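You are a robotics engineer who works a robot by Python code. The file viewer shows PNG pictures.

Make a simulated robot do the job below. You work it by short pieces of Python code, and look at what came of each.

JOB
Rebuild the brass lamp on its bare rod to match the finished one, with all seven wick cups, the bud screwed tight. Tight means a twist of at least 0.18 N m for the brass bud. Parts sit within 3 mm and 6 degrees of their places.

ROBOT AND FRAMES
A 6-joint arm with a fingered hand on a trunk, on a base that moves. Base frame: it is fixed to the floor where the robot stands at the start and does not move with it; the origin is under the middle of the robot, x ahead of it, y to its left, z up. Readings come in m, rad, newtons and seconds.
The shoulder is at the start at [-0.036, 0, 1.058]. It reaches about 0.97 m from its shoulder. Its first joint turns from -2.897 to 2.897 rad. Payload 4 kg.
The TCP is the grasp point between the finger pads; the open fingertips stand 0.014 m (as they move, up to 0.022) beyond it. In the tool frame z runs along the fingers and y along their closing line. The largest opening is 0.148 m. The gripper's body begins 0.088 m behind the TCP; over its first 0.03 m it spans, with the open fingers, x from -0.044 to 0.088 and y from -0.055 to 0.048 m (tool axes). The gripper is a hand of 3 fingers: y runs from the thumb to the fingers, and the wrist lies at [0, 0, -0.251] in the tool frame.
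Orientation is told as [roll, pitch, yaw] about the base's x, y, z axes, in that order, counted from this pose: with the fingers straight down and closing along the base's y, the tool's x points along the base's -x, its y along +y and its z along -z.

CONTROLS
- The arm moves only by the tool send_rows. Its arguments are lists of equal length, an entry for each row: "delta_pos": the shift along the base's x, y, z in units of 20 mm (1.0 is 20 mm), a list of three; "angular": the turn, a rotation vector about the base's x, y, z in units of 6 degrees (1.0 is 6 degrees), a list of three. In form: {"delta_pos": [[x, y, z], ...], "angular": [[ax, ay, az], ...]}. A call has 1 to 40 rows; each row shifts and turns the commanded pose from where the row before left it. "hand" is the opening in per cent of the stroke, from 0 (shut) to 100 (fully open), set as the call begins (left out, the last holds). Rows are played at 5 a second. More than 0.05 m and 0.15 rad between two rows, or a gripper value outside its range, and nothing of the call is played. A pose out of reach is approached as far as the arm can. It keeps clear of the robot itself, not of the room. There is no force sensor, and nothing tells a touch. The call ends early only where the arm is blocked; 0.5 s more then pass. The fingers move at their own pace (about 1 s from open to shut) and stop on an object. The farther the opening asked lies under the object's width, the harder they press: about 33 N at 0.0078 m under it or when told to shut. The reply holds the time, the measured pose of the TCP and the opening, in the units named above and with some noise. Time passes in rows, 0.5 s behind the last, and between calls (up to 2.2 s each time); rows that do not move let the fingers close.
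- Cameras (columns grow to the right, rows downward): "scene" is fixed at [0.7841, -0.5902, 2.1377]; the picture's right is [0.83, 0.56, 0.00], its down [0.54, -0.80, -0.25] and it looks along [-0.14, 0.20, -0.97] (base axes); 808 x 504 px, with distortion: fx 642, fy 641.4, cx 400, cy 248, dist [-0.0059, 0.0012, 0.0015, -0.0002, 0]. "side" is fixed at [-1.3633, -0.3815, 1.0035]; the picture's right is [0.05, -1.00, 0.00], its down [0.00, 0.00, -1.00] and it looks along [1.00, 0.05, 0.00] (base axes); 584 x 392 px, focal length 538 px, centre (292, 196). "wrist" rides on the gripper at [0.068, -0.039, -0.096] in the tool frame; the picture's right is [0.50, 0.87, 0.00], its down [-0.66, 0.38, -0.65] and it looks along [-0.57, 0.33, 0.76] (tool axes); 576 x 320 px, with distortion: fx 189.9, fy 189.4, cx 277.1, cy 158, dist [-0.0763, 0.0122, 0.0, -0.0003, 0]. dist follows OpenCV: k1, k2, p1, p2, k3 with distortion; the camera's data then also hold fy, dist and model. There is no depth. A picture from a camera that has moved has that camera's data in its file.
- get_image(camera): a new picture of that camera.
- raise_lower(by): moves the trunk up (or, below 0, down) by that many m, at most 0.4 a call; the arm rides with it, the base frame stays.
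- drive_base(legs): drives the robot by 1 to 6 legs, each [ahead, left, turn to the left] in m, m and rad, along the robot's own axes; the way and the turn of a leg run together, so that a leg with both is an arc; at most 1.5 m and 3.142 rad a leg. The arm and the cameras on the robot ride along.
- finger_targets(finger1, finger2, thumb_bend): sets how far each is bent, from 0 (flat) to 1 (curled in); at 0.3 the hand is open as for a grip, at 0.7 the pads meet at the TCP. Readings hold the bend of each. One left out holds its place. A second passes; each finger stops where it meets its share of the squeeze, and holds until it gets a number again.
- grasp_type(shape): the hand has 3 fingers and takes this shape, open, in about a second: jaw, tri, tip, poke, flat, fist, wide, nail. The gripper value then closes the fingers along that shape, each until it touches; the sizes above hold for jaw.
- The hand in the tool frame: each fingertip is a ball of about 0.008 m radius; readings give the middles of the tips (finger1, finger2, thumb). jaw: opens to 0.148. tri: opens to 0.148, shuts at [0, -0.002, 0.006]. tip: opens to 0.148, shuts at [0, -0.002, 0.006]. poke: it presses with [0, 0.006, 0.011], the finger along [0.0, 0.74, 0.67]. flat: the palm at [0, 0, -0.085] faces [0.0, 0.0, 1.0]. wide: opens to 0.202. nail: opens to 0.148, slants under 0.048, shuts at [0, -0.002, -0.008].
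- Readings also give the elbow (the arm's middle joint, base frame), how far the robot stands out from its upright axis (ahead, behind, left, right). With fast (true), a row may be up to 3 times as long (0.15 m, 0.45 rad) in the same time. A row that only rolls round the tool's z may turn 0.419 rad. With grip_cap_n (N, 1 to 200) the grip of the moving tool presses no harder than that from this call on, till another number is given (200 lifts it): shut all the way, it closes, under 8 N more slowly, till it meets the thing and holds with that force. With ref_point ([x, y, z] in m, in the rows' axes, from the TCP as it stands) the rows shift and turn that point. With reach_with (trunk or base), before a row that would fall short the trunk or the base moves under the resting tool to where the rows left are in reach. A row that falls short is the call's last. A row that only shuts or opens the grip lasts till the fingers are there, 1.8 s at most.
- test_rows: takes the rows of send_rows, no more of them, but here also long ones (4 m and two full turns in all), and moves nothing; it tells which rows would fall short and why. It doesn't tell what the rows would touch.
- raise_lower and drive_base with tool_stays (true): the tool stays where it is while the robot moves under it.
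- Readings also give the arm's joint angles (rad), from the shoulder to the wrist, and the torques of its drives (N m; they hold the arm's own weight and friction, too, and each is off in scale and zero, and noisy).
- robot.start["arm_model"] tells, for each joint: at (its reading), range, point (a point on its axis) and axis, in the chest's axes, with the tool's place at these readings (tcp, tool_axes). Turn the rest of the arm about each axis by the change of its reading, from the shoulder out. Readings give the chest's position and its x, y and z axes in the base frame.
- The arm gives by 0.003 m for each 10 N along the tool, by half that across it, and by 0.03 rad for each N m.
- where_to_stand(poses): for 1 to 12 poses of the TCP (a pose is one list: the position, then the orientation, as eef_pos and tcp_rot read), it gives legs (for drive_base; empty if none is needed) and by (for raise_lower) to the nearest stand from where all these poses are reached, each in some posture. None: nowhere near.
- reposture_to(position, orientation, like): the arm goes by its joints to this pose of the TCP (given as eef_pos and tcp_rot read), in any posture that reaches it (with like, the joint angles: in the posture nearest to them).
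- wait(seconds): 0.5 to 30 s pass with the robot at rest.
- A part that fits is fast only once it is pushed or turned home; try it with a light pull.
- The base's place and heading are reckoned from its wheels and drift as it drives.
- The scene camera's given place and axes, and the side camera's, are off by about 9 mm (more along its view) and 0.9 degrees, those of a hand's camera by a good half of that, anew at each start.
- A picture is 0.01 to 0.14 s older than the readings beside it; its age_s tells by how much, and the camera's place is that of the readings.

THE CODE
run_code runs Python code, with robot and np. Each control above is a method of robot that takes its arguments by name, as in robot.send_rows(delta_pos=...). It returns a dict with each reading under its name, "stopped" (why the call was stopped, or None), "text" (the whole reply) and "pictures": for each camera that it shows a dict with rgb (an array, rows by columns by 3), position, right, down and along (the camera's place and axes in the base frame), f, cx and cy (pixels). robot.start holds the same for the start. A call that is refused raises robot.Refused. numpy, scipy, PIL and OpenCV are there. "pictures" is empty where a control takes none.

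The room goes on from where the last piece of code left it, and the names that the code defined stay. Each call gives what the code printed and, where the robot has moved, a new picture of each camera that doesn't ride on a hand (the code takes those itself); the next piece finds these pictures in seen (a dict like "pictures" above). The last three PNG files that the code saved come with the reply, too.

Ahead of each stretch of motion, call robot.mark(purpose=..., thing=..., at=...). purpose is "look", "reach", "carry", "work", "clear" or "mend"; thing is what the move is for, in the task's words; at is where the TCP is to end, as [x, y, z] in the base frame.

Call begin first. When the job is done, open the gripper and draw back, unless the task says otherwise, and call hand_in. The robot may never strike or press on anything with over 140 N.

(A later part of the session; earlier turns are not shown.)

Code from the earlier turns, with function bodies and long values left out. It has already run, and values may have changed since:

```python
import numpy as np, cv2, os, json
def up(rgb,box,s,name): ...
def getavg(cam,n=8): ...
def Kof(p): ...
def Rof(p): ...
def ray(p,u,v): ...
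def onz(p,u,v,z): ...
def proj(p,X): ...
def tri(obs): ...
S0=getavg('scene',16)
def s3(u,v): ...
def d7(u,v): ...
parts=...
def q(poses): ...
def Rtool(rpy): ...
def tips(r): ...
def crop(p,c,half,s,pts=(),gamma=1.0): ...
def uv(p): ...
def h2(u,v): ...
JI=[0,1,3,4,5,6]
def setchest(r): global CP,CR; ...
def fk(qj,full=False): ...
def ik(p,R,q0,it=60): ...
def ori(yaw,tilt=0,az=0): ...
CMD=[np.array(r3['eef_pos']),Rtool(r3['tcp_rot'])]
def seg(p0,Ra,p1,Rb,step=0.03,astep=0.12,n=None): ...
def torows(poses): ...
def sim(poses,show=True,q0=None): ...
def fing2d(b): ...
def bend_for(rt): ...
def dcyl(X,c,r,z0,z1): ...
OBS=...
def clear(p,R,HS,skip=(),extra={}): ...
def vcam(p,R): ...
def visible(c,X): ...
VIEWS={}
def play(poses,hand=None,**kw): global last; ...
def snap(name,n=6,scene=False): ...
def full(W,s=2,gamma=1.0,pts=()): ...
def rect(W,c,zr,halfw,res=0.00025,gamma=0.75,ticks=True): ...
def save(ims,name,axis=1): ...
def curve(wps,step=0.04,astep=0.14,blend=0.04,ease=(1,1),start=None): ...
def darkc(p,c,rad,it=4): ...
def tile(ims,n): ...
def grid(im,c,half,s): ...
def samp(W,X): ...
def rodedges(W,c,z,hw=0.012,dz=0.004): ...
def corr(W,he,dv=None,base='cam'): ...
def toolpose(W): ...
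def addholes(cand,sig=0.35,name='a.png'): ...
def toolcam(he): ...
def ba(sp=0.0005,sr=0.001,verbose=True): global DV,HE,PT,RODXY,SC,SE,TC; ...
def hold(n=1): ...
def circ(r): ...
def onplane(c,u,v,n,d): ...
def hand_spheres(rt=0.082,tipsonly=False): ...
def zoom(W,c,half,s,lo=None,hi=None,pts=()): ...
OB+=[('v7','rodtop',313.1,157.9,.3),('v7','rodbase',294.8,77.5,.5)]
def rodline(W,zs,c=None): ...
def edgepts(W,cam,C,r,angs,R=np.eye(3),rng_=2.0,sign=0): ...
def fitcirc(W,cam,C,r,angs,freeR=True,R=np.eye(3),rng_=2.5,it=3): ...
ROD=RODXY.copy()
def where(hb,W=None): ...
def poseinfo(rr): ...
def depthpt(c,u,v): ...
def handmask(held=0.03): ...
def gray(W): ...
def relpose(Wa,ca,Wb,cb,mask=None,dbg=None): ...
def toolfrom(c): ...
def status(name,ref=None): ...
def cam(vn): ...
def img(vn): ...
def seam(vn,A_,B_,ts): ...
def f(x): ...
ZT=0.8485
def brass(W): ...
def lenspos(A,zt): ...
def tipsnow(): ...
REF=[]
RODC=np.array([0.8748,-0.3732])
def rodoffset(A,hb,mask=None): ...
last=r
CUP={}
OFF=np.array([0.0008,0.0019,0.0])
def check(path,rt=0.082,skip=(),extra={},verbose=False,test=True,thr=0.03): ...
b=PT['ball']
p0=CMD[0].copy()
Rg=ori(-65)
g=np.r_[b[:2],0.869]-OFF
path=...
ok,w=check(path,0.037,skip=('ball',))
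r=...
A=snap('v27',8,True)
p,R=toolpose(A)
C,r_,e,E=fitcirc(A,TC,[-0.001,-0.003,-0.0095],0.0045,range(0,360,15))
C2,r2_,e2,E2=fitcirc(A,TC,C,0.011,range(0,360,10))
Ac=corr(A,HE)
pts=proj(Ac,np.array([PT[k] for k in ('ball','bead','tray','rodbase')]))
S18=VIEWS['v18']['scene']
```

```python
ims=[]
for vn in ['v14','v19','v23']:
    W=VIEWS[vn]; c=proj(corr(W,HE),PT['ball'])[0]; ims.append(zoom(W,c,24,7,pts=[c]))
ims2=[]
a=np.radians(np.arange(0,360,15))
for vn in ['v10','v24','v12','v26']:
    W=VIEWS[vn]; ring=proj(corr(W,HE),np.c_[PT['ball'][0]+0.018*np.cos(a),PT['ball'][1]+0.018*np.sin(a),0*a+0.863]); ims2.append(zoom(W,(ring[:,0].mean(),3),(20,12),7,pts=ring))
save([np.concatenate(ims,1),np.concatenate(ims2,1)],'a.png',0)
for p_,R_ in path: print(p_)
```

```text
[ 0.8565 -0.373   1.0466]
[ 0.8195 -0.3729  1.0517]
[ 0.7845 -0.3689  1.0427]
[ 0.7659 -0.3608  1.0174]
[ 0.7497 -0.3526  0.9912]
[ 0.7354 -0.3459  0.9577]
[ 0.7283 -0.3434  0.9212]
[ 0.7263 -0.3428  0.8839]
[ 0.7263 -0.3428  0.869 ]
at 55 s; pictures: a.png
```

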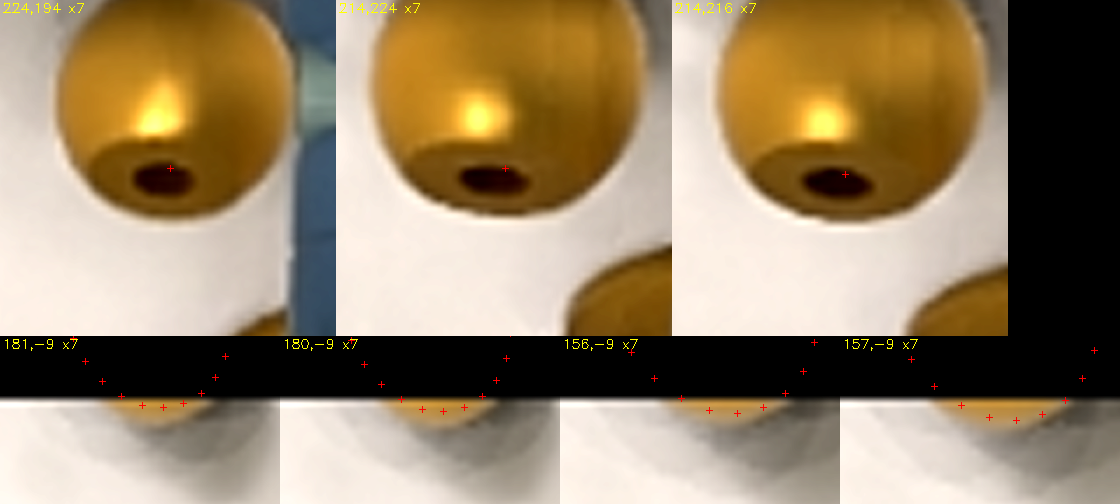

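```python
def autoholes(vn,keys,rad0=0.0045,sig=0.4,add=True,rng_=4):
    W=VIEWS[vn]; c=cam(vn); ims=[]
    for k in keys:
        C,r_,e,E=fitcirc(W,c,PT[k],rad0,range(0,360,15),False,rng_=rng_); px=proj(c,C)[0]
        print(vn,k,np.round(px-proj(c,PT[k])[0],2),round(e,2)); ims.append(zoom(W,px,18,6,pts=np.r_[E,[px]]))
        if add: OB.append((vn,k,px[0],px[1],sig))
    return ims
OB0=list(OB)
ims=autoholes('v14',['ball','bead','collar','sdisc','spool','tray'])+autoholes('v19',['ball','bead'])+autoholes('v23',['ball','bead'])+autoholes('v27',['bead','tray'],rng_=5)+autoholes('v12',['tray'])+autoholes('v26',['tray'])
save(tile(ims,7),'a.png',0)
ba(sp=0.001,sr=0.002)
c=cam('v27'); print(proj(c,PT['ball'])[0]-proj(TC,C)[0])
```

```text
v14 ball [-0.97  1.74] 0.14
v14 bead [0.17 0.72] 0.07
v14 collar [-0.5   0.47] 0.21
v14 sdisc [1.   0.05] 0.16
v14 spool [0.8  0.16] 0.06
v14 tray [-1.64  0.43] 0.07
v19 ball [-1.53  1.83] 0.11
v19 bead [-1.07  0.99] 0.05
v23 ball [-1.13  1.37] 0.08
v23 bead [-1.16  0.63] 0.17
code35:22: RuntimeWarning: invalid value encountered in divide
  i=np.argmax(g*m); w=np.clip(g-0.6*g[i],0,None)*(np.abs(s-s[i])<0.9); out.append(np.r_[p+nn*(w@s)/w.sum(),g[i]])
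Traceback (most recent call last):
  File "code60", line 10, in <module>
    ims=autoholes('v14',['ball','bead','collar','sdisc','spool','tray'])+autoholes('v19',['ball','bead'])+autoholes('v23',['ball','bead'])+autoholes('v27',['bead','tray'],rng_=5)+autoholes('v12',['tray'])+autoholes('v26',['tray'])
                                                                                                                                           ~~~~~~~~~^^^^^^^^^^^^^^^^^^^^^^^^^^^^^^
  File "code60", line 5, in autoholes
    C,r_,e,E=fitcirc(W,c,PT[k],rad0,range(0,360,15),False,rng_=rng_); px=proj(c,C)[0]
             ~~~~~~~^^^^^^^^^^^^^^^^^^^^^^^^^^^^^^^^^^^^^^^^^^^^^^^^
  File "code35", line 30, in fitcirc
    s=least_squares(f,[0,0,r],loss='soft_l1',x_scale=1e-3); C=C+R@np.r_[s.x[:2],0]; r=s.x[2] if freeR else r
ValueError: Residuals are not finite in the initial point.
at 55 s; pictures: none, as the robot has not moved
```

```python
_edge=edgepts
def edgepts(W,cam,C,r,angs,R=np.eye(3),rng_=2.0,sign=0):
    with np.errstate(all='ignore'): E=_edge(W,cam,C,r,angs,R,rng_)
    return E[np.isfinite(E).all(1)&(E[:,1]>1.5)&(E[:,0]>1.5)]
ims=autoholes('v27',['bead','tray'],rng_=5)+autoholes('v12',['tray'])+autoholes('v26',['tray'])
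save(tile(ims,7),'a.png',0)
ba(sp=0.001,sr=0.002)
c=cam('v27'); print(proj(c,PT['ball'])[0]-proj(TC,C)[0])
```

```text
v27 bead [ 0.61 -2.04] 0.08
v27 tray [-3.23 -2.24] 0.07
v12 tray [-1.22 -0.67] 0.09
v26 tray [-1.22 -0.71] 0.13
 tool [ -0.01 212.33]
 tool [ -0.04 290.98]
cost 14.454285440072281 n 114
HE [ 0.0117  0.0011 -0.0015 -0.0004  0.0039 -0.0011] [0.0024 0.002  0.0017 0.0003 0.0011 0.0008]
SE [-0.0035  0.0003  0.0121 -0.0068 -0.0029 -0.0023]
rod [ 0.8763 -0.372 ] [0.0006 0.0005]
v0 [-0.0011  0.0006 -0.0001 -0.0003 -0.0006 -0.0001]
v1 [ 0.      0.0001  0.0001 -0.0001  0.      0.    ]
v12 [ 0.     -0.0004  0.0002  0.0002 -0.0001 -0.0002]
v14 [ 0.0003  0.0001 -0.0001  0.     -0.0003 -0.0007]
v19 [ 0.0003  0.0001  0.0002  0.      0.0005 -0.0002]
v2 [-0.0005  0.0006 -0.0002 -0.0001  0.     -0.0003]
v23 [ 0.0002 -0.     -0.     -0.0002  0.0004  0.0002]
v26 [ 0.     -0.0004  0.0002  0.0003 -0.0001 -0.0001]
v27 [-0.0004 -0.0001  0.0015  0.0006 -0.0003  0.0001]
v3 [-0.0008 -0.0015  0.001   0.0005 -0.0004  0.0003]
v4 [ 0.0002  0.0004 -0.0004 -0.0005  0.0007  0.0002]
v5 [-0.0009  0.0004  0.0004 -0.0005 -0.      0.0001]
v7 [ 0.0009 -0.0005 -0.001   0.0003  0.0002  0.0002]
v8 [-0.0003  0.0007 -0.0013 -0.0002  0.      0.0003]
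ball [ 0.7271 -0.3416  0.8793] [0.0006 0.0005 0.0011]
bead [ 0.7159 -0.2181  0.8704] [0.0006 0.0006 0.0012]
bigl [ 0.8473 -0.502   0.8728] [0.0009 0.0007 0.0019]
budtip [ 1.0158 -0.3085  0.892 ] [0.0013 0.0008 0.0013]
collar [ 0.6001 -0.2465  0.8617] [0.0007 0.0007 0.0019]
cone [ 1.041  -0.1399  0.8697] [0.0012 0.0013 0.0021]
lensA [ 0.7671 -0.1596  0.8594] [0.0007 0.0008 0.0013]
lensB [ 0.6564 -0.2645  0.8585] [0.0008 0.0009 0.002 ]
rodbase [ 0.8763 -0.3719  0.8755] [0.0006 0.0006 0.0013]
rodtop [ 0.8763 -0.372   1.1207] [0.0006 0.0006 0.0016]
sdisc [ 0.6673 -0.1149  0.8695] [0.0007 0.0009 0.0014]
spool [ 0.766  -0.0927  0.8775] [0.0007 0.0009 0.0012]
tray [ 0.6287 -0.4749  0.8772] [0.0008 0.0008 0.0013]
vase [ 0.9446 -0.5382  0.8833] [0.0011 0.0007 0.0014]
[2.8175 4.8487]
at 55 s; pictures: a.png
```

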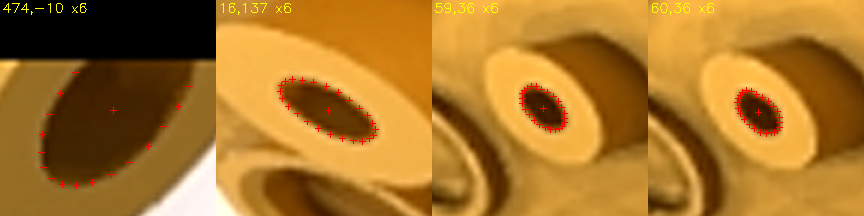

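```python
ROD=RODXY.copy(); RT=PT['rodtop'][2]
def mkref():
    global REF
    REF=[]
    for vn in ('v10','v11'):
        c=corr(VIEWS[vn],HE); p,R=toolfrom(c); h=fitcirc(VIEWS[vn],TC,[0,-0.001,-0.0018],0.011,[a for a in range(0,360,10) if not 120<a<180])
        REF.append((VIEWS[vn],c,(p+R@h[0])[:2])); print(vn,h[:2],p+R@h[0])
mkref()
p,R=toolpose(A); zt=p[2]-PT['ball'][2]
C=fitcirc(A,TC,[-0.001,-0.003,zt],0.0045,range(0,360,15))[0]; print(C)
d=R@np.r_[C[:2],0]
r=play([(CMD[0]+d+[0,0,0.0008],CMD[1])]*2,hand=0,grip_cap_n=15)
getavg('wrist',3)
A=status('v28'); print(toolpose(A)[0]); print(fitcirc(A,TC,[0,0,zt],0.0045,range(0,360,15))[:3],fitcirc(A,TC,[0,0,zt],0.0115,range(0,360,15))[:3])
save(zoom(A,(277,150),(60,50),7),'a.png')
```

```text
v10 (array([-0.0003, -0.0005, -0.0018]), np.float64(0.010995807780405311)) [ 0.8759 -0.3726  1.1388]
v11 (array([-0.0004, -0.0007, -0.0018]), np.float64(0.01092845915501748)) [ 0.8758 -0.3719  1.1112]
[-0.0007 -0.0037 -0.011 ]
t 56.4 pos [0.7235, -0.3442, 0.8691] err mm [ 0.3  0.8 -0.7] rad [-0.003 -0.    -0.007] w 0.0377 stopped None {"joints allow a turn about the tool's z of": [3.665, -2.269]}
fk-cmd [ 0.2  0.9 -0.8] tq [1.72, -21.66, 0.43, -4.63, 0.04, -0.07, 0.21] circ (array([0.0003, 0.0015]), np.float64(0.026922630235421918), array([0.0052, 0.0062, 0.0058]))
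[ 0.7235 -0.3416  0.8693]
(array([ 0.0019, -0.0008, -0.011 ]), np.float64(0.00445691716625921), np.float64(0.09564493750265773)) (array([ 0.0019, -0.0005, -0.011 ]), np.float64(0.011499355434032833), np.float64(0.09890177640006076))
at 56 s; pictures: scene, side, a.png
```

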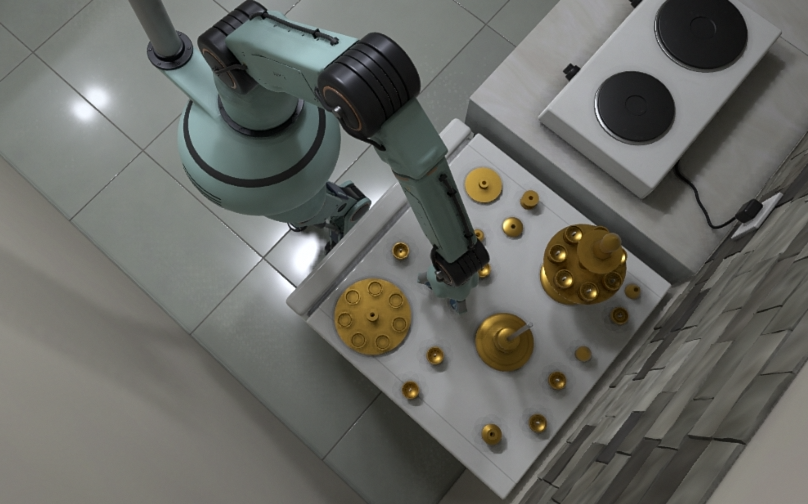

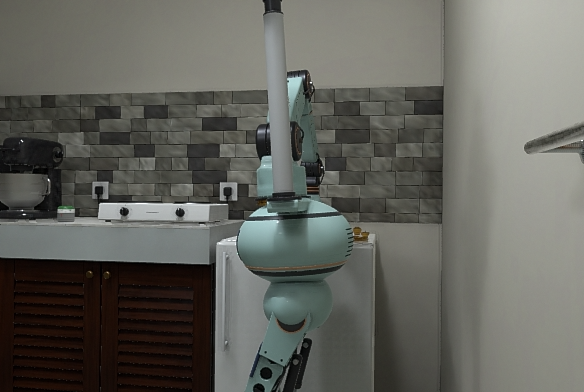

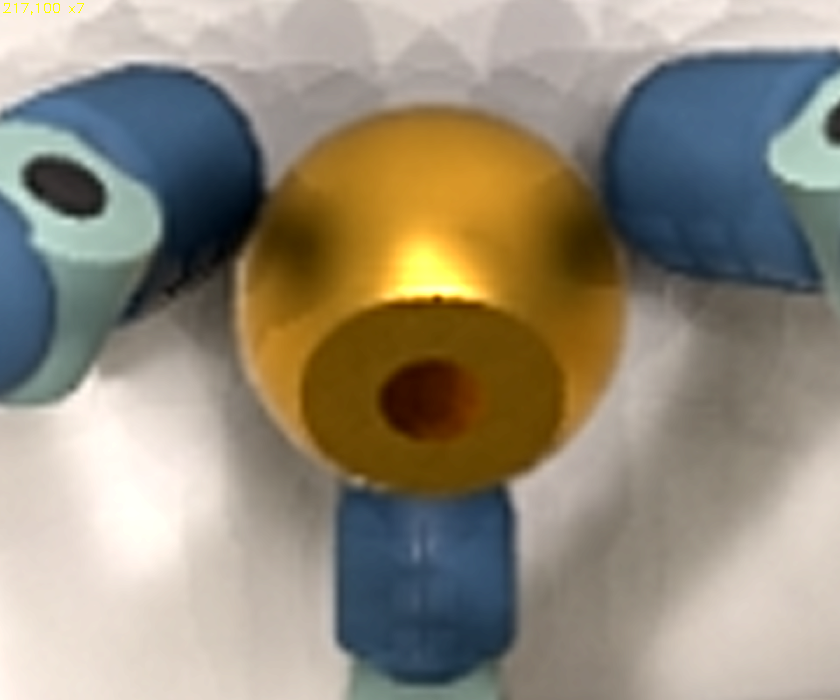

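```python
def carry_to_rod(hb,gap=0.010,step=0.036,lift=0.045,via=None,Rh=None,rt=0.027,skip=(),go=True):
    Rh=ori(-90) if Rh is None else Rh
    tgt=np.r_[RODC,RT+gap]-Rh@np.array(hb); g=CMD[0].copy()
    dirn=(g-tgt)*[1,1,0]; L=np.linalg.norm(dirn); dirn/=L
    wps=[(g+[0,0,lift],CMD[1])]+(via or [])+[(tgt+dirn*min(0.09,0.8*L)+[0,0,0.016],Rh),(tgt+[0,0,0.014],Rh),(tgt,Rh)]
    path=[(g+[0,0,0.006],CMD[1])]; path+=curve(wps,step=step,blend=[0.025]+[0.04]*(len(wps)-3)+[0.01],start=path[0])
    ok,w=check(path,rt,skip=('table',)+tuple(skip))
    return path,ok
def spherefit(W,C0,r,angs):
    "direction and size of a round outline"
    d=C0-TC['position']; L=np.linalg.norm(d); d/=L; e1=np.array([0.5,0.866,0]); e1-=d*(e1@d); e1/=np.linalg.norm(e1); Rr=np.c_[e1,np.cross(d,e1),d]
    C,r_,e,E=fitcirc(brass(W),TC,C0,r,angs,True,R=Rr,rng_=3); return C,r_,e,E
robot.mark(purpose='carry',thing='ball section of the lamp',at=[ROD[0],ROD[1],1.045])
del OBS['ball']
path,ok=carry_to_rod([0.001,0,0.0205])
if ok:
    r=play(path); A=status('v29')
    ims=[]
    for vn,zt in (('v27',-0.011),('v28',-0.010),('v29',-0.010)):
        W=VIEWS[vn]; C1,r1_,e1,E1=fitcirc(W,TC,[0,-0.002 if vn=='v27' else 0,zt],0.0045,range(0,360,15),rng_=4); C1,r1_,e1,E1=fitcirc(W,TC,C1,0.0115,range(0,360,15))
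        C2,r2_,e2,E2=spherefit(W,C1+[0,0,0.015],0.0185,list(range(-20,21,8))+list(range(160,201,8))+list(range(230,311,8)))
        print(vn,C1,r1_,C2,r2_,e2,C1-C2); ims.append(zoom(W,(277,145),(36,36),6,pts=np.r_[E1,E2]))
    save(ims,'a.png')
```

```text
rows 13 clear {'rod': 0.023, 'cup2': 0.019, 'cup2w': 0.029} j7 [-0.75 -0.22] j6min 0.55 elbowmin 0.7 dq 0.29
every row is in reach
t 59.5 pos [0.8746, -0.3731, 1.1496] err mm [-0.2  1.1 -1.6] rad [ 0.     0.002 -0.   ] w 0.0002 stopped None {"joints allow a turn about the tool's z of": [3.142, -2.793]}
fk-cmd [-1.1 -0.1 -0.3] tq [1.85, -25.89, 0.51, -6.78, 0.15, -0.01, 0.2] circ (array([0.    , 0.0008]), np.float64(0.006291114064129997), array([0.0058, 0.0061, 0.0058]))
v27 [-0.0008 -0.0036 -0.011 ] 0.01163528137511047 [-0.0006 -0.0036  0.0041] 0.018520910214982426 0.036559751360618065 [-0.0002  0.     -0.0151]
v28 [ 0.0012 -0.     -0.01  ] 0.011623306027460456 [ 0.0015 -0.0001  0.0052] 0.018261694071326596 0.13862874018741658 [-0.0003  0.     -0.0152]
v29 [-0.0029  0.0017 -0.01  ] 0.010687388064981616 [-0.0014  0.0028  0.0056] 0.01793319625033765 0.46389584083127505 [-0.0015 -0.0011 -0.0156]
at 59 s; pictures: scene, side, a.png
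```

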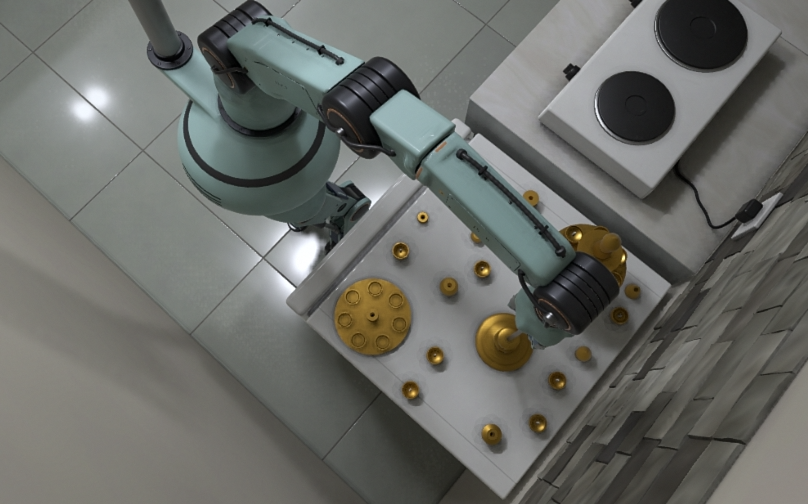

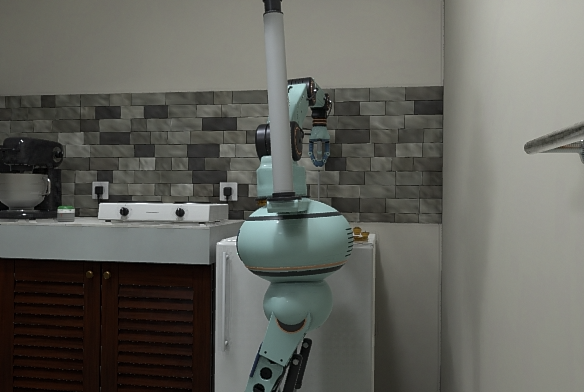

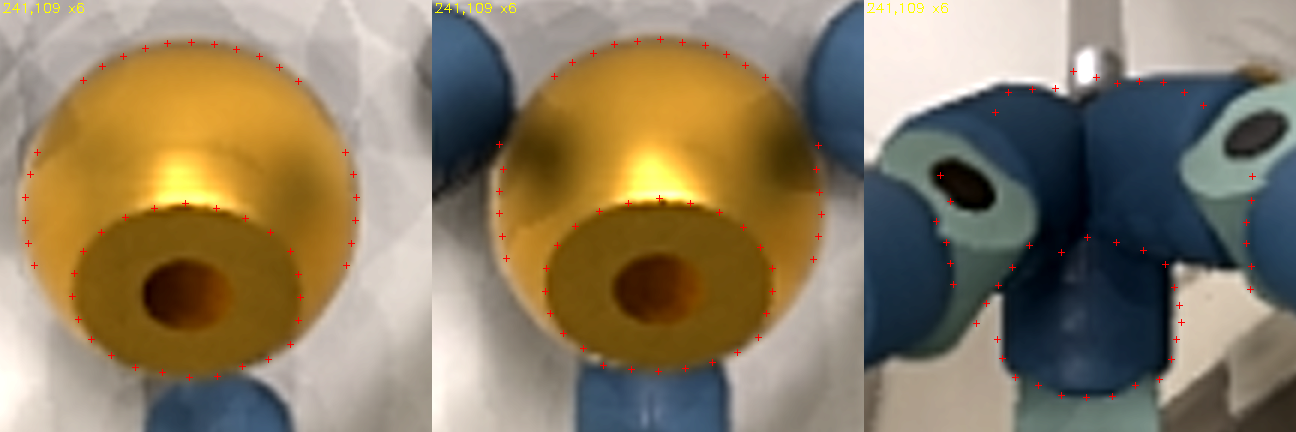

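```python
Sn=getavg('scene',6); c=darkc(Sn,proj(SC,[0.7235,-0.3416,0.8793])[0],2.2); b=onz(SC,*c,0.8793); print(b)
def descend(g,R,wps,step=0.04,slow=0.03):
    "free path through wps to a point above g, then a slow straight last stretch"
    up=g-R[:,2]*slow
    path=curve(wps+[(up-R[:,2]*0.025,R),(up,R)],step=step,blend=[0.04]*len(wps)+[0.02],ease=(1,0))
    if np.linalg.norm(path[-1][0]-path[-2][0])>0.028: path=path[:-1]+seg(*path[-2],*path[-1],n=2)
    return path+[(up+(g-up)*t,R) for t in (0.45,0.8,1.0)]
p0=CMD[0].copy(); Rg=ori(-65); g=np.r_[b[:2],0.868]-OFF
path=descend(g,Rg,[(p0+[-0.085,0.01,0.0],ori(-90))])
ok,w=check(path,0.04)
if ok and min(v for k,v in w.items() if k!='table')>0.005:
    robot.mark(purpose='mend',thing='ball section of the lamp',at=g.tolist())
    r=play(path,hand=42,grip_cap_n=200)
    A=status('v30'); p,R=toolpose(A); print(p,R.T@(b-p))
    print(fitcirc(A,TC,R.T@(b-p),0.0045,range(0,360,15),rng_=4)[:3]); save(zoom(A,(277,150),(70,50),7),'a.png')
```

```text
[ 0.7242 -0.341   0.8793]
rows 13 clear {'cup2': 0.012, 'cup2w': 0.023, 'table': 0.005} j7 [-0.74 -0.23] j6min 0.54 elbowmin 0.89 dq 0.26
every row is in reach
t 62.6 pos [0.7246, -0.343, 0.8671] err mm [ 1.2 -0.1 -0.9] rad [-0.001 -0.    -0.003] w 0.0624 stopped None {"joints allow a turn about the tool's z of": [3.665, -2.269]}
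fk-cmd [ 0.8 -0.3 -0.7] tq [1.98, -22.2, 0.43, -4.12, 0.06, 0.07, 0.16] circ (array([ 0.0002, -0.0005]), np.float64(0.03898445675992843), array([0.0063, 0.0054, 0.0057]))
[ 0.7247 -0.3412  0.8687] [ 0.0004 -0.0003 -0.0106]
(array([-0.0005, -0.0003, -0.0106]), np.float64(0.00470944670845043), np.float64(0.03305439793469065))
at 63 s; pictures: scene, side, a.png
```

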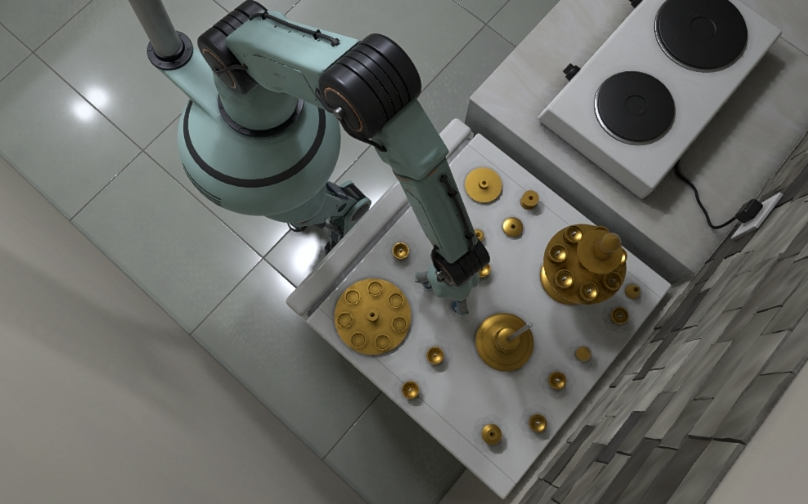

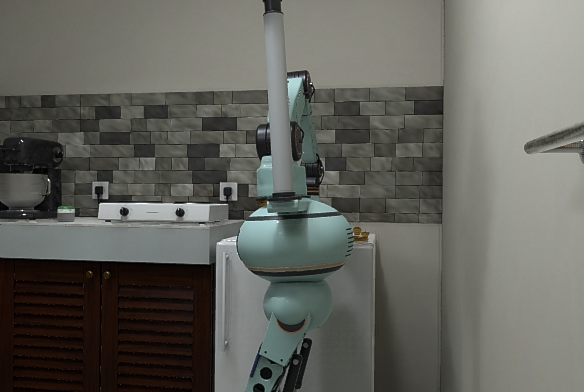

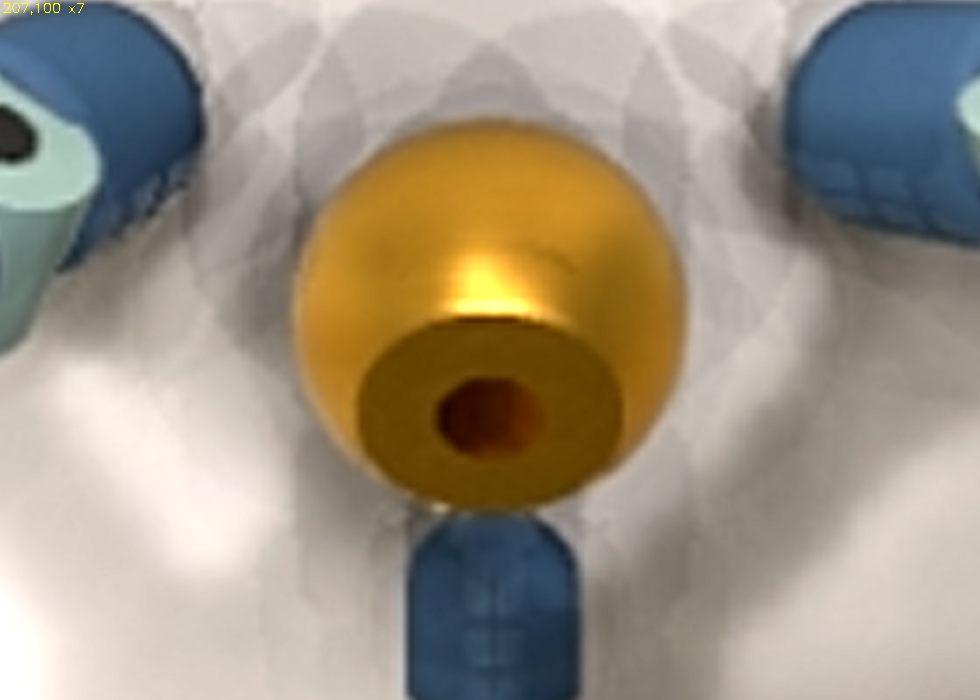

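```python
r=play(hold(),hand=0,grip_cap_n=20); print(r['fingertips'],circ(r))
r=play(hold()); print(r['fingertips'],circ(r))
A=status('v31'); zt=-0.0106
print(fitcirc(A,TC,[0,0,zt],0.0045,range(0,360,15),rng_=4)[:3]); save([zoom(VIEWS['v28'],(277,150),(55,50),6),zoom(A,(277,150),(55,50),6)],'a.png')
```

```text
t 64.3 pos [0.7246, -0.3431, 0.8668] err mm [ 1.2 -0.2 -1.2] rad [-0.001 -0.    -0.003] w 0.0342 stopped None {"joints allow a turn about the tool's z of": [3.665, -2.269]}
[[0.0195, 0.0119, 0.0054], [-0.0203, 0.0117, 0.0047], [-0.0001, -0.0226, 0.0046]] (array([-0.0003,  0.0004]), np.float64(0.022956578795219174), array([0.0054, 0.0047, 0.0046]))
t 65.0 pos [0.7246, -0.3431, 0.8669] err mm [ 1.2 -0.2 -1.1] rad [-0.001 -0.    -0.003] w 0.034 stopped None {"joints allow a turn about the tool's z of": [3.665, -2.269]}
[[0.0195, 0.0119, 0.0054], [-0.0203, 0.0117, 0.0047], [-0.0001, -0.0226, 0.0046]] (array([-0.0003,  0.0004]), np.float64(0.022956578795219174), array([0.0054, 0.0047, 0.0046]))
fk-cmd [ 1.4 -0.5 -0.7] tq [1.6, -22.72, 0.4, -4.81, 0.1, -0.02, 0.24] circ (array([-0.0003,  0.0004]), np.float64(0.022956578795219174), array([0.0054, 0.0047, 0.0046]))
(array([-0.0011,  0.0006, -0.0106]), np.float64(0.004761431164260208), np.float64(0.06652045309509706))
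at 65 s; pictures: scene, side, a.png
```

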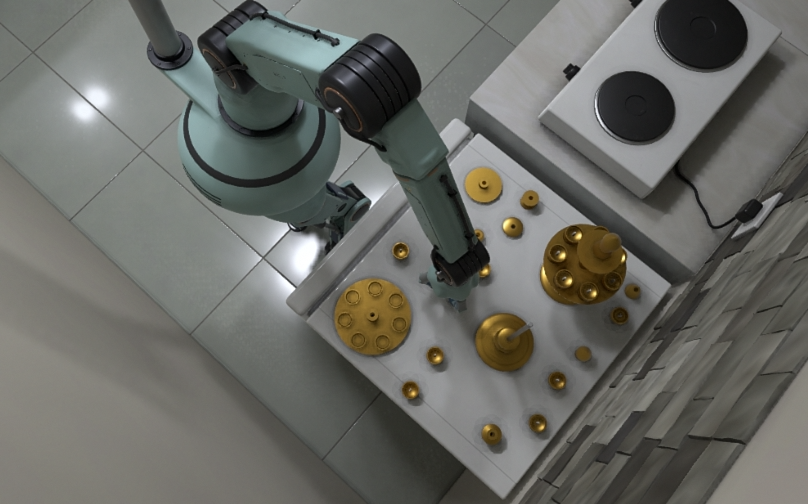

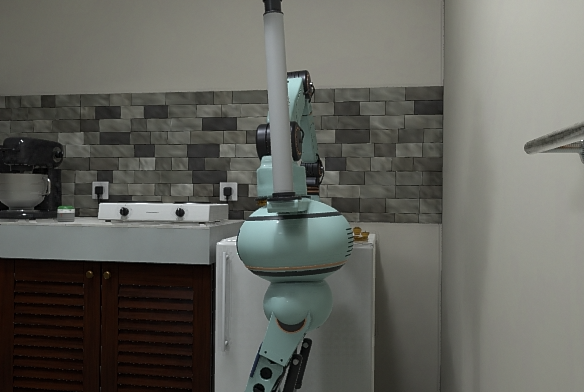

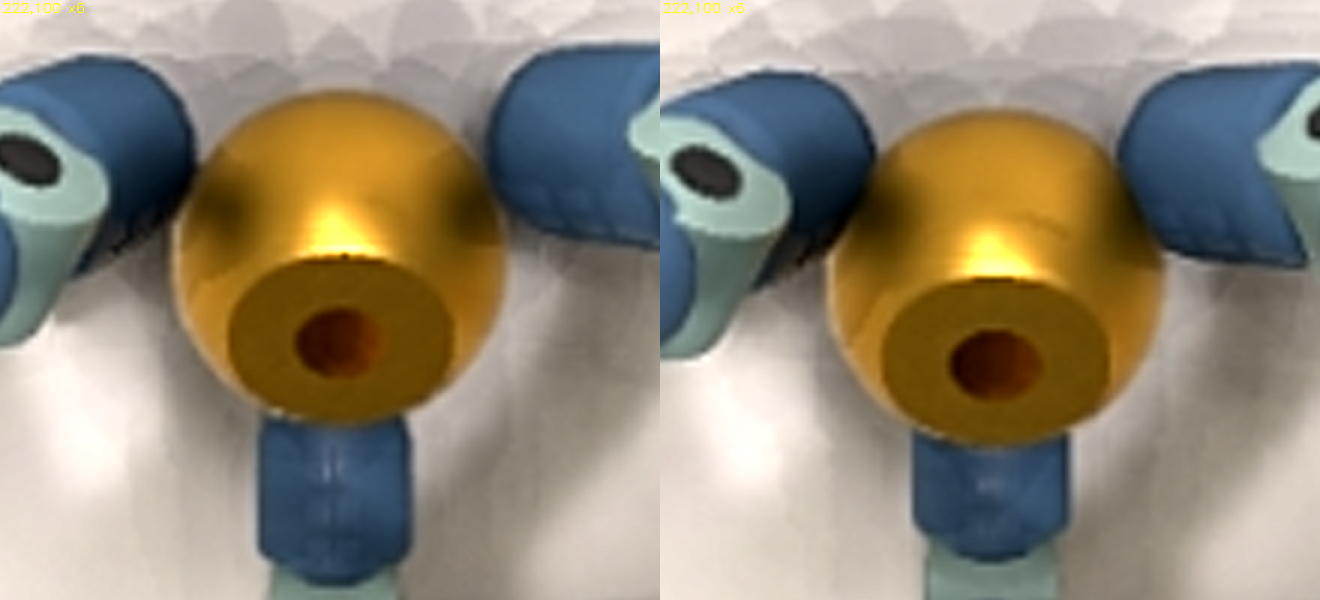

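```python
robot.mark(purpose='carry',thing='ball section of the lamp',at=[ROD[0],ROD[1],1.045])
hb=[-0.0006,0.0005,0.019]
path,ok=carry_to_rod(hb,gap=0.008,rt=0.023)
if ok:
    r=play(path); A=status('v32'); ims=[]
    for vn,zt in (('v30',-0.0115),('v31',-0.0115),('v32',-0.0115)):
        W=VIEWS[vn]; C1,r1_,e1,E1=fitcirc(W,TC,[0,0,zt],0.0045,range(0,360,15),rng_=4); C1,r1_,e1,E1=fitcirc(W,TC,C1,0.0115,range(0,360,15))
        C2,r2_,e2,E2=spherefit(W,C1+[0,0,0.015],0.0185,list(range(8,31,8))+list(range(150,173,8))+list(range(238,303,8)))
        print(vn,C1,r1_,C2,r2_,e2,C1-C2); ims.append(zoom(W,(277,145),(36,36),6,pts=np.r_[E1,E2]))
    save(ims,'a.png'); d=rodoffset(A,hb)
```

```text
rows 13 clear {'rod': 0.019, 'cup2': 0.019, 'cup2w': 0.029} j7 [-0.74 -0.22] j6min 0.55 elbowmin 0.72 dq 0.28
every row is in reach
t 68.1 pos [0.8729, -0.3731, 1.1473] err mm [-1.4 -0.5 -0.4] rad [-0.003  0.001 -0.   ] w 0.0341 stopped None {"joints allow a turn about the tool's z of": [3.142, -2.793]}
fk-cmd [-0.5 -1.1 -0.5] tq [1.82, -26.97, 0.66, -7.34, 0.15, -0.1, 0.24] circ (array([-0.0003,  0.0004]), np.float64(0.022956578795219174), array([0.0054, 0.0047, 0.0046]))
v30 [ 0.0001 -0.0007 -0.0115] 0.011611479271418434 [ 0.0002 -0.0007  0.0036] 0.018477892126768876 0.03713094032767317 [-0.0001  0.     -0.0151]
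v31 [-0.0005  0.0003 -0.0115] 0.011766848480352619 [-0.0002  0.0004  0.0036] 0.018531934429880603 0.06798148533044418 [-0.0002 -0.     -0.0151]
v32 [-0.0006  0.0011 -0.0115] 0.011900544312153444 [-0.0005  0.001   0.0036] 0.018743390114564554 0.04834050366530132 [-0.0001  0.0001 -0.0151]
  track [1.11 0.8  9.11] 107 0.14 [0.23 0.09 0.07]
  track [1.4  0.   8.66] 82 0.29 [0.63 0.25 0.12]
  given [1.33 0.84 8.64] tilt [-0.0015 -0.0006]
  cmd   [0. 0.]
at 68 s; pictures: scene, side, a.png
```

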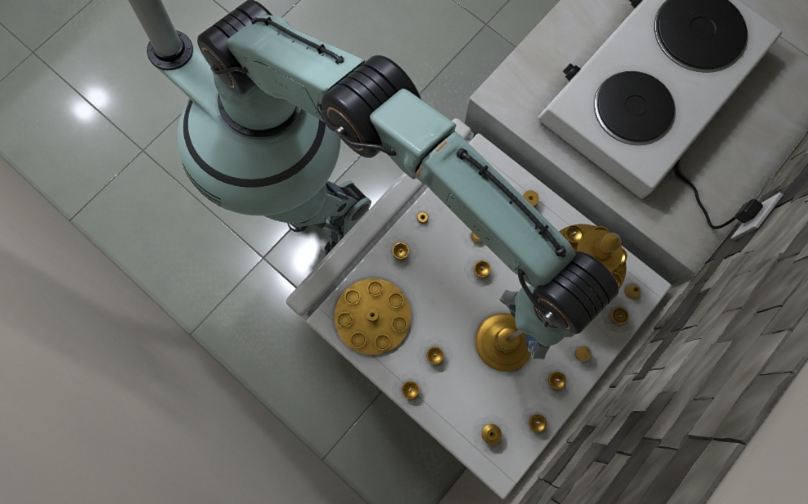

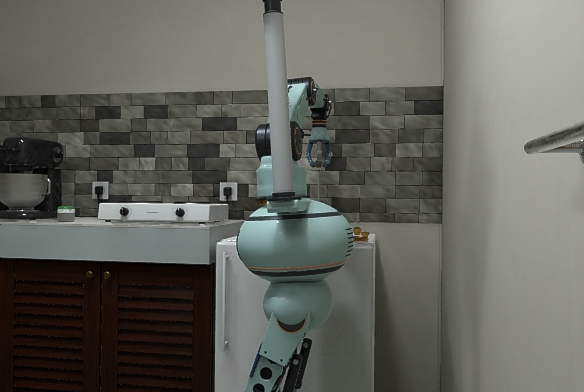

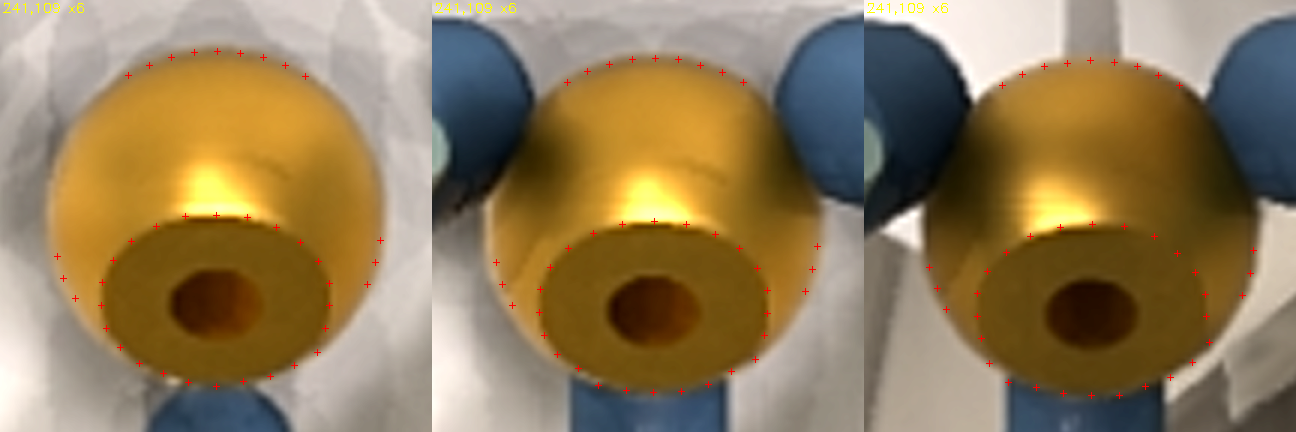

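```python
def enter(d,name,depth=0.007):
    "d: lateral trim and gap; returns True if the part went on without resistance"
    tq0=last['joint torques']; p0=CMD[0]+np.r_[d[:2],0]; gap=d[2]
    zs=[gap*0.5,gap-0.001,gap+0.002,gap+depth*0.65,gap+depth]
    r=play([(p0-[0,0,z],CMD[1]) for z in zs]); A=status(name)
    ez=np.mean([r['eef_pos'][2],fk(r['joint angles'])[0][2],toolpose(A)[0][2]])-CMD[0][2]; dt=r['joint torques'][1]-tq0[1]
    print('z lag mm',round(ez*1e3,1),'shoulder torque change',round(dt,2)); return ez<0.0012 and dt<2.0,A
okk,A=enter([0.0009,0.0003,0.009],'v33')
C1,r1_,e1,E1=fitcirc(A,TC,[0,0,-0.0115],0.0045,range(0,360,15),rng_=4); print(C1,r1_)
if okk and np.linalg.norm(C1[:2]-[-0.0006,0.001])<0.0012:
    r=play(curve([(np.r_[CMD[0][:2],1.044],CMD[1])],step=0.018)); A=status('v34')
save(full(A,2,0.8),'a.png')
```

```text
t 69.4 pos [0.8749, -0.3721, 1.1373] err mm [-0.3  0.2  5.6] rad [-0.004 -0.007  0.005] w 0.0345 stopped None {"joints allow a turn about the tool's z of": [3.142, -2.793]}
fk-cmd [-0.7 -0.3  6.3] tq [2.43, -16.71, 0.61, -2.98, -0.01, 0.11, 0.15] circ (array([0.0012, 0.0009]), np.float64(0.022797922429774128), array([0.006 , 0.0049, 0.0041]))
z lag mm 6.2 shoulder torque change 10.26
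[-0.0009  0.0023 -0.0115] 0.004736260741384715
at 69 s; pictures: scene, side, a.png
```

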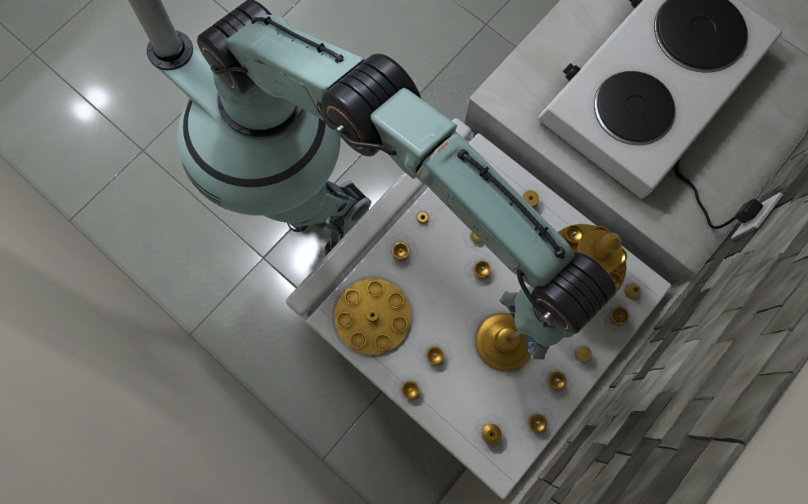

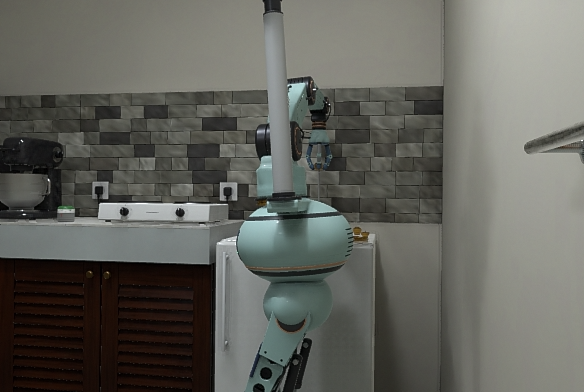

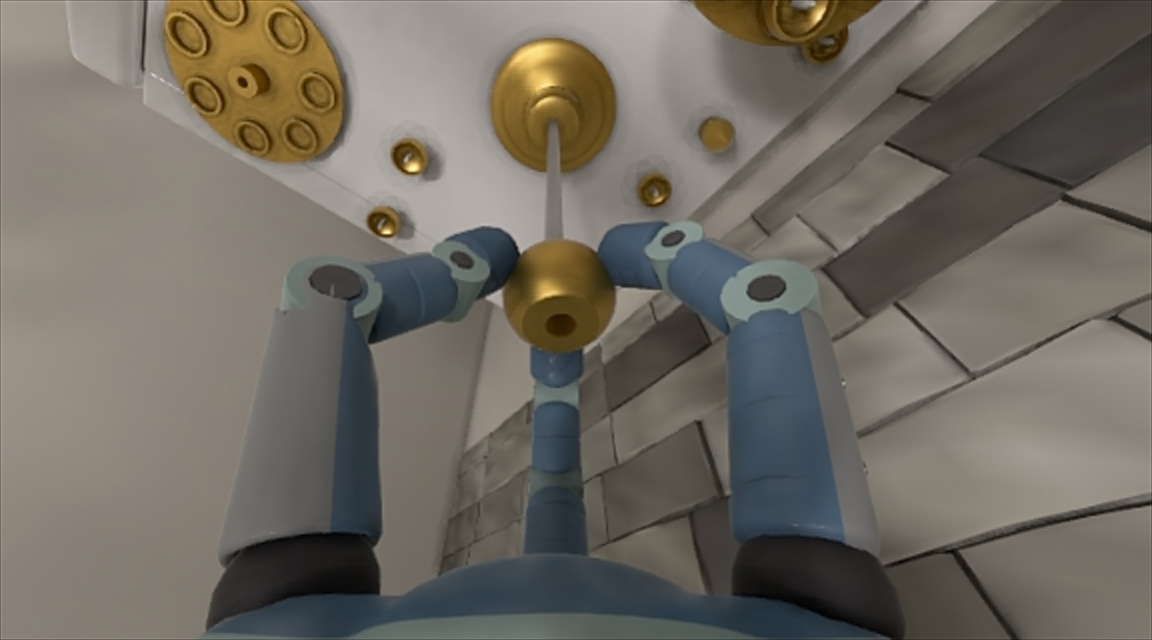

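```python
ims=[]
for vn,zt in (('v10',None),('v24',None),('v32',-0.0115),('v33',-0.0125)):
    W=VIEWS[vn]; p,R=toolpose(W); out=[]
    for z in (1.0,1.03,1.05,1.065):
        px,w,s0=rodedges(corr(W,HE),ROD,z,hw=0.008); X=onplane(TC,*px,np.array([0.866,-0.5,0]),0.0); out.append((round(float(X@[0.5,0.866,0])*1e3,2),round(float(X[2]),3),round(w,1)))
    print(vn,'rod lateral',out)
    if zt:
        C1,r1_,e1,E1=fitcirc(W,TC,[0,0.001,zt],0.0045,range(0,360,15),rng_=4); C1,r1_,e1,E1=fitcirc(W,TC,C1,0.0115,range(0,360,15))
        C2,r2_,e2,E2=spherefit(W,C1+[0,0,0.015],0.0185,list(range(8,31,8))+list(range(150,173,8))+list(range(238,303,8)))
        print('   ball',C1,r1_,C2,r2_,C1-C2,'lateral',C2@[0.5,0.866,0])
    ims.append(zoom(W,(277,125),(34,55),5))
save(ims,'a.png')
print(rodoffset(VIEWS['v33'],[0.0005,0.0012,0.018]))
```

```text
v10 rod lateral [(-1.69, 0.138, 8.2), (-1.29, 0.108, 7.3), (-1.55, 0.088, 7.6), (-0.73, 0.073, 6.7)]
v24 rod lateral [(-1.23, 0.127, 8.1), (-0.95, 0.097, 7.8), (-1.08, 0.078, 8.3), (-1.06, 0.063, 7.9)]
v32 rod lateral [(0.95, 0.146, 8.1), (0.75, 0.116, 7.2), (1.22, 0.096, 8.0), (1.14, 0.082, 7.9)]
   ball [-0.0006  0.0011 -0.0115] 0.011900327647270809 [-0.0005  0.001   0.0036] 0.018741759912174336 [-0.0001  0.0001 -0.0151] lateral 0.0005895884451094915
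v33 rod lateral [(-1.26, 0.134, 8.2), (-0.75, 0.104, 8.2), (-0.68, 0.084, 7.8), (-0.91, 0.069, 8.0)]
   ball [-0.0002  0.002  -0.0125] 0.011922853056683773 [-0.0004  0.0016  0.0026] 0.018781963525825198 [ 0.0001  0.0005 -0.0151] lateral 0.001176949860759272
  track [-1.36 -1.04 -0.18] 104 0.1 [0.18 0.1  0.05]
  track [-1.4  -1.86 -0.92] 81 0.21 [0.32 0.23 0.08]
  given [-0.8  -2.61 -0.43] tilt [ 0.0053 -0.0014]
  cmd   [-1.6 -1.4]
[-0.0014 -0.0015 -0.0006]
at 69 s; pictures: a.png
```

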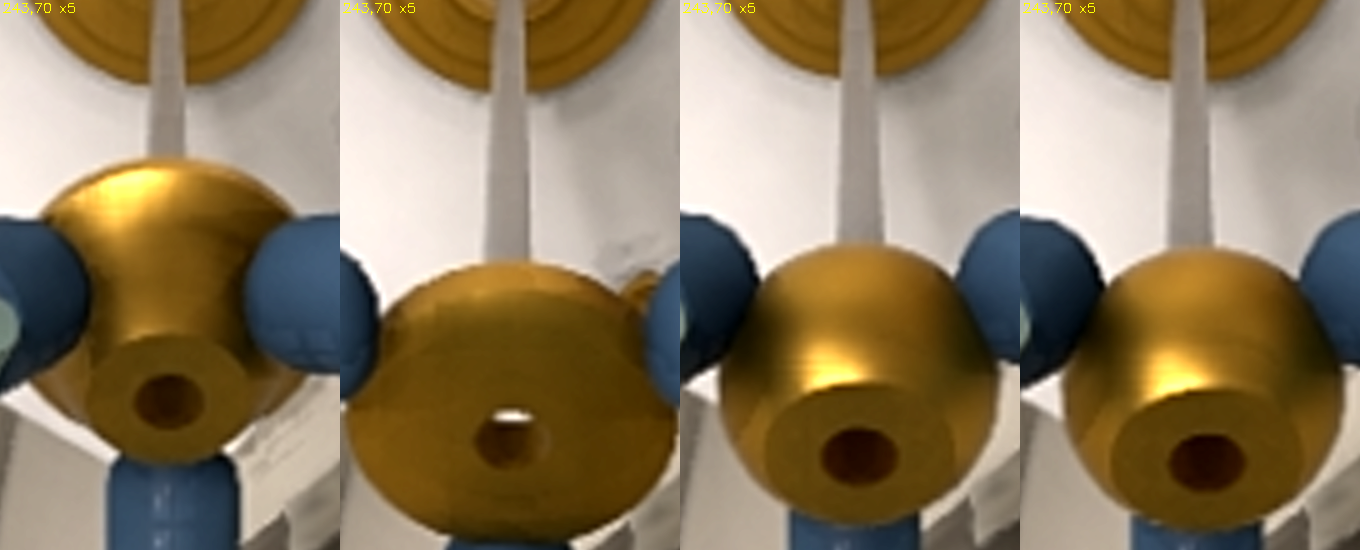

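```python
robot.mark(purpose='mend',thing='ball section of the lamp',at=[ROD[0],ROD[1],1.141])
p0=CMD[0].copy()
r=play([(p0+[0,0,0.006],CMD[1]),(p0+[-0.0013,-0.0007,0.0095],CMD[1])]); A=status('v34')
def rodlat(W,zs=(1.0,1.03,1.05,1.06)):
    out=[]
    for z in zs:
        px,w,s0=rodedges(corr(W,HE),ROD,z,hw=0.008); X=onplane(TC,*px,np.array([0.866,-0.5,0]),0.0)
        out.append(round(float(X@[0.5,0.866,0])*1e3,2) if 7.1<w<8.7 else None)
    return out
C1,r1_,e1,E1=fitcirc(A,TC,[0,0.001,-0.012],0.0045,range(0,360,15),rng_=4); C1,r1_,e1,E1=fitcirc(A,TC,C1,0.0115,range(0,360,15))
C2,r2_,e2,E2=spherefit(A,C1+[0,0,0.015],0.0185,list(range(8,31,8))+list(range(150,173,8))+list(range(238,303,8)))
hb=2*C2-C1; print('ball',C1,r1_,C2,r2_,'bottom',hb,'lateral',hb@[0.5,0.866,0],'rod',rodlat(A)); d=rodoffset(A,hb)
```

```text
t 70.2 pos [0.8747, -0.3723, 1.1412] err mm [ 0.8  0.7 -0. ] rad [-0.001 -0.001  0.004] w 0.0346 stopped None {"joints allow a turn about the tool's z of": [3.142, -2.793]}
fk-cmd [ 0.6 -0.2  0.1] tq [1.83, -26.33, 0.65, -7.81, 0.11, 0.06, 0.19] circ (array([0.0002, 0.0015]), np.float64(0.023364371033587534), array([0.006 , 0.0049, 0.0041]))
ball [-0.0004  0.0017 -0.012 ] 0.011812677571158841 [-0.0004  0.0014  0.0031] 0.01873682279844338 bottom [-0.0004  0.0011  0.0183] lateral 0.0007436682164438819 rod [0.05, 0.52, 0.37, 0.34]
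  track [-0.22  0.52  2.67] 110 0.11 [0.19 0.08 0.05]
  track [-0.02  0.72  2.09] 83 0.25 [0.33 0.18 0.1 ]
  given [1.08 0.45 2.77] tilt [0.0027 0.0003]
  cmd   [-0.17  0.17]
at 70 s; pictures: scene, side
```

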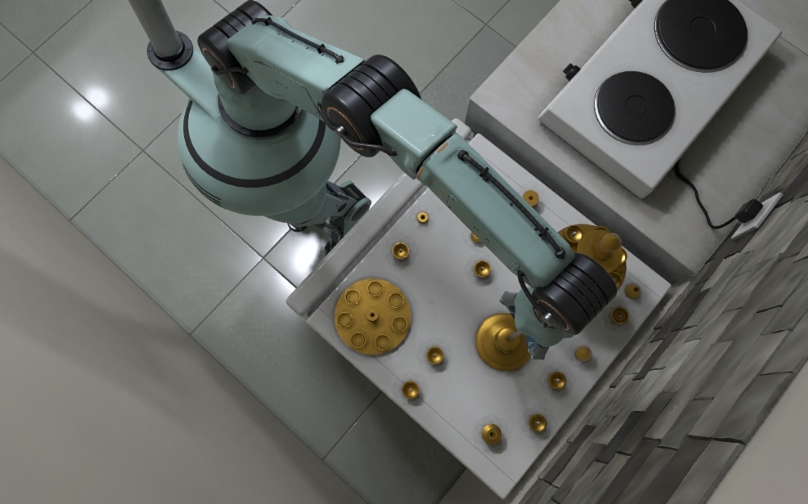

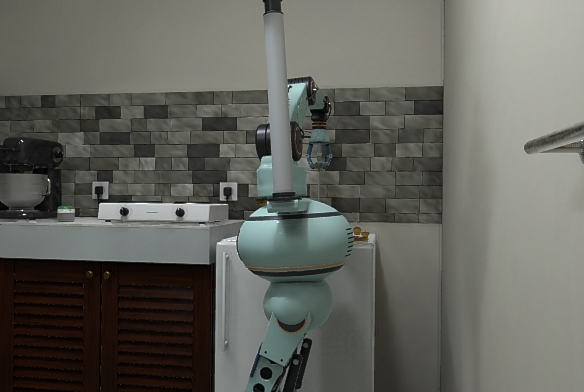

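```python
robot.mark(purpose='carry',thing='ball section of the lamp',at=[ROD[0],ROD[1],1.045])
def enter(d,name,depth=0.005):
    tq0=last['joint torques']; p0=CMD[0]+np.r_[d[:2],0]; gap=d[2]
    zs=([gap*0.5] if gap>0.005 else [])+[max(gap-0.0015,0.0005),gap+0.002,gap+depth]
    r=play([(p0-[0,0,z],CMD[1]) for z in zs]); A=status(name)
    ez=np.mean([r['eef_pos'][2],fk(r['joint angles'])[0][2],toolpose(A)[0][2]])-CMD[0][2]; dt=r['joint torques'][1]-tq0[1]
    print('z lag mm',round(ez*1e3,1),'shoulder torque change',round(dt,2),'rod',rodlat(A,(1.0,1.03,1.05))); return ez<0.0014 and dt<2.0,A
okk,A=enter([-0.0004,0.0003,0.0027],'v35')
if okk:
    r=play(curve([(np.r_[CMD[0][:2],1.044],CMD[1])],step=0.016)); A=status('v36')
save(full(A,2,0.8),'a.png')
```

```text
t 71.2 pos [0.8739, -0.3724, 1.1339] err mm [0.4 0.3 0.4] rad [-0.001 -0.004  0.003] w 0.0346 stopped None {"joints allow a turn about the tool's z of": [3.142, -2.793]}
fk-cmd [ 1.1 -0.5 -0.8] tq [0.83, -25.78, 0.67, -7.09, 0.5, 0.33, 0.27] circ (array([0.0002, 0.0015]), np.float64(0.023364371033587534), array([0.006 , 0.0049, 0.0041]))
z lag mm -0.4 shoulder torque change 0.55 rod [0.36, 0.51, 0.5]
t 73.0 pos [0.8743, -0.3738, 1.0426] err mm [ 0.8 -1.1 -1.4] rad [-0.001 -0.002  0.003] w 0.0345 stopped None {"joints allow a turn about the tool's z of": [3.142, -2.793]}
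fk-cmd [ 1.1  0.1 -0.2] tq [1.01, -26.94, 0.48, -6.98, 0.42, 0.25, 0.24] circ (array([0.0002, 0.0023]), np.float64(0.022977515221443773), array([0.006 , 0.0049, 0.0053]))
at 73 s; pictures: scene, side, a.png
```

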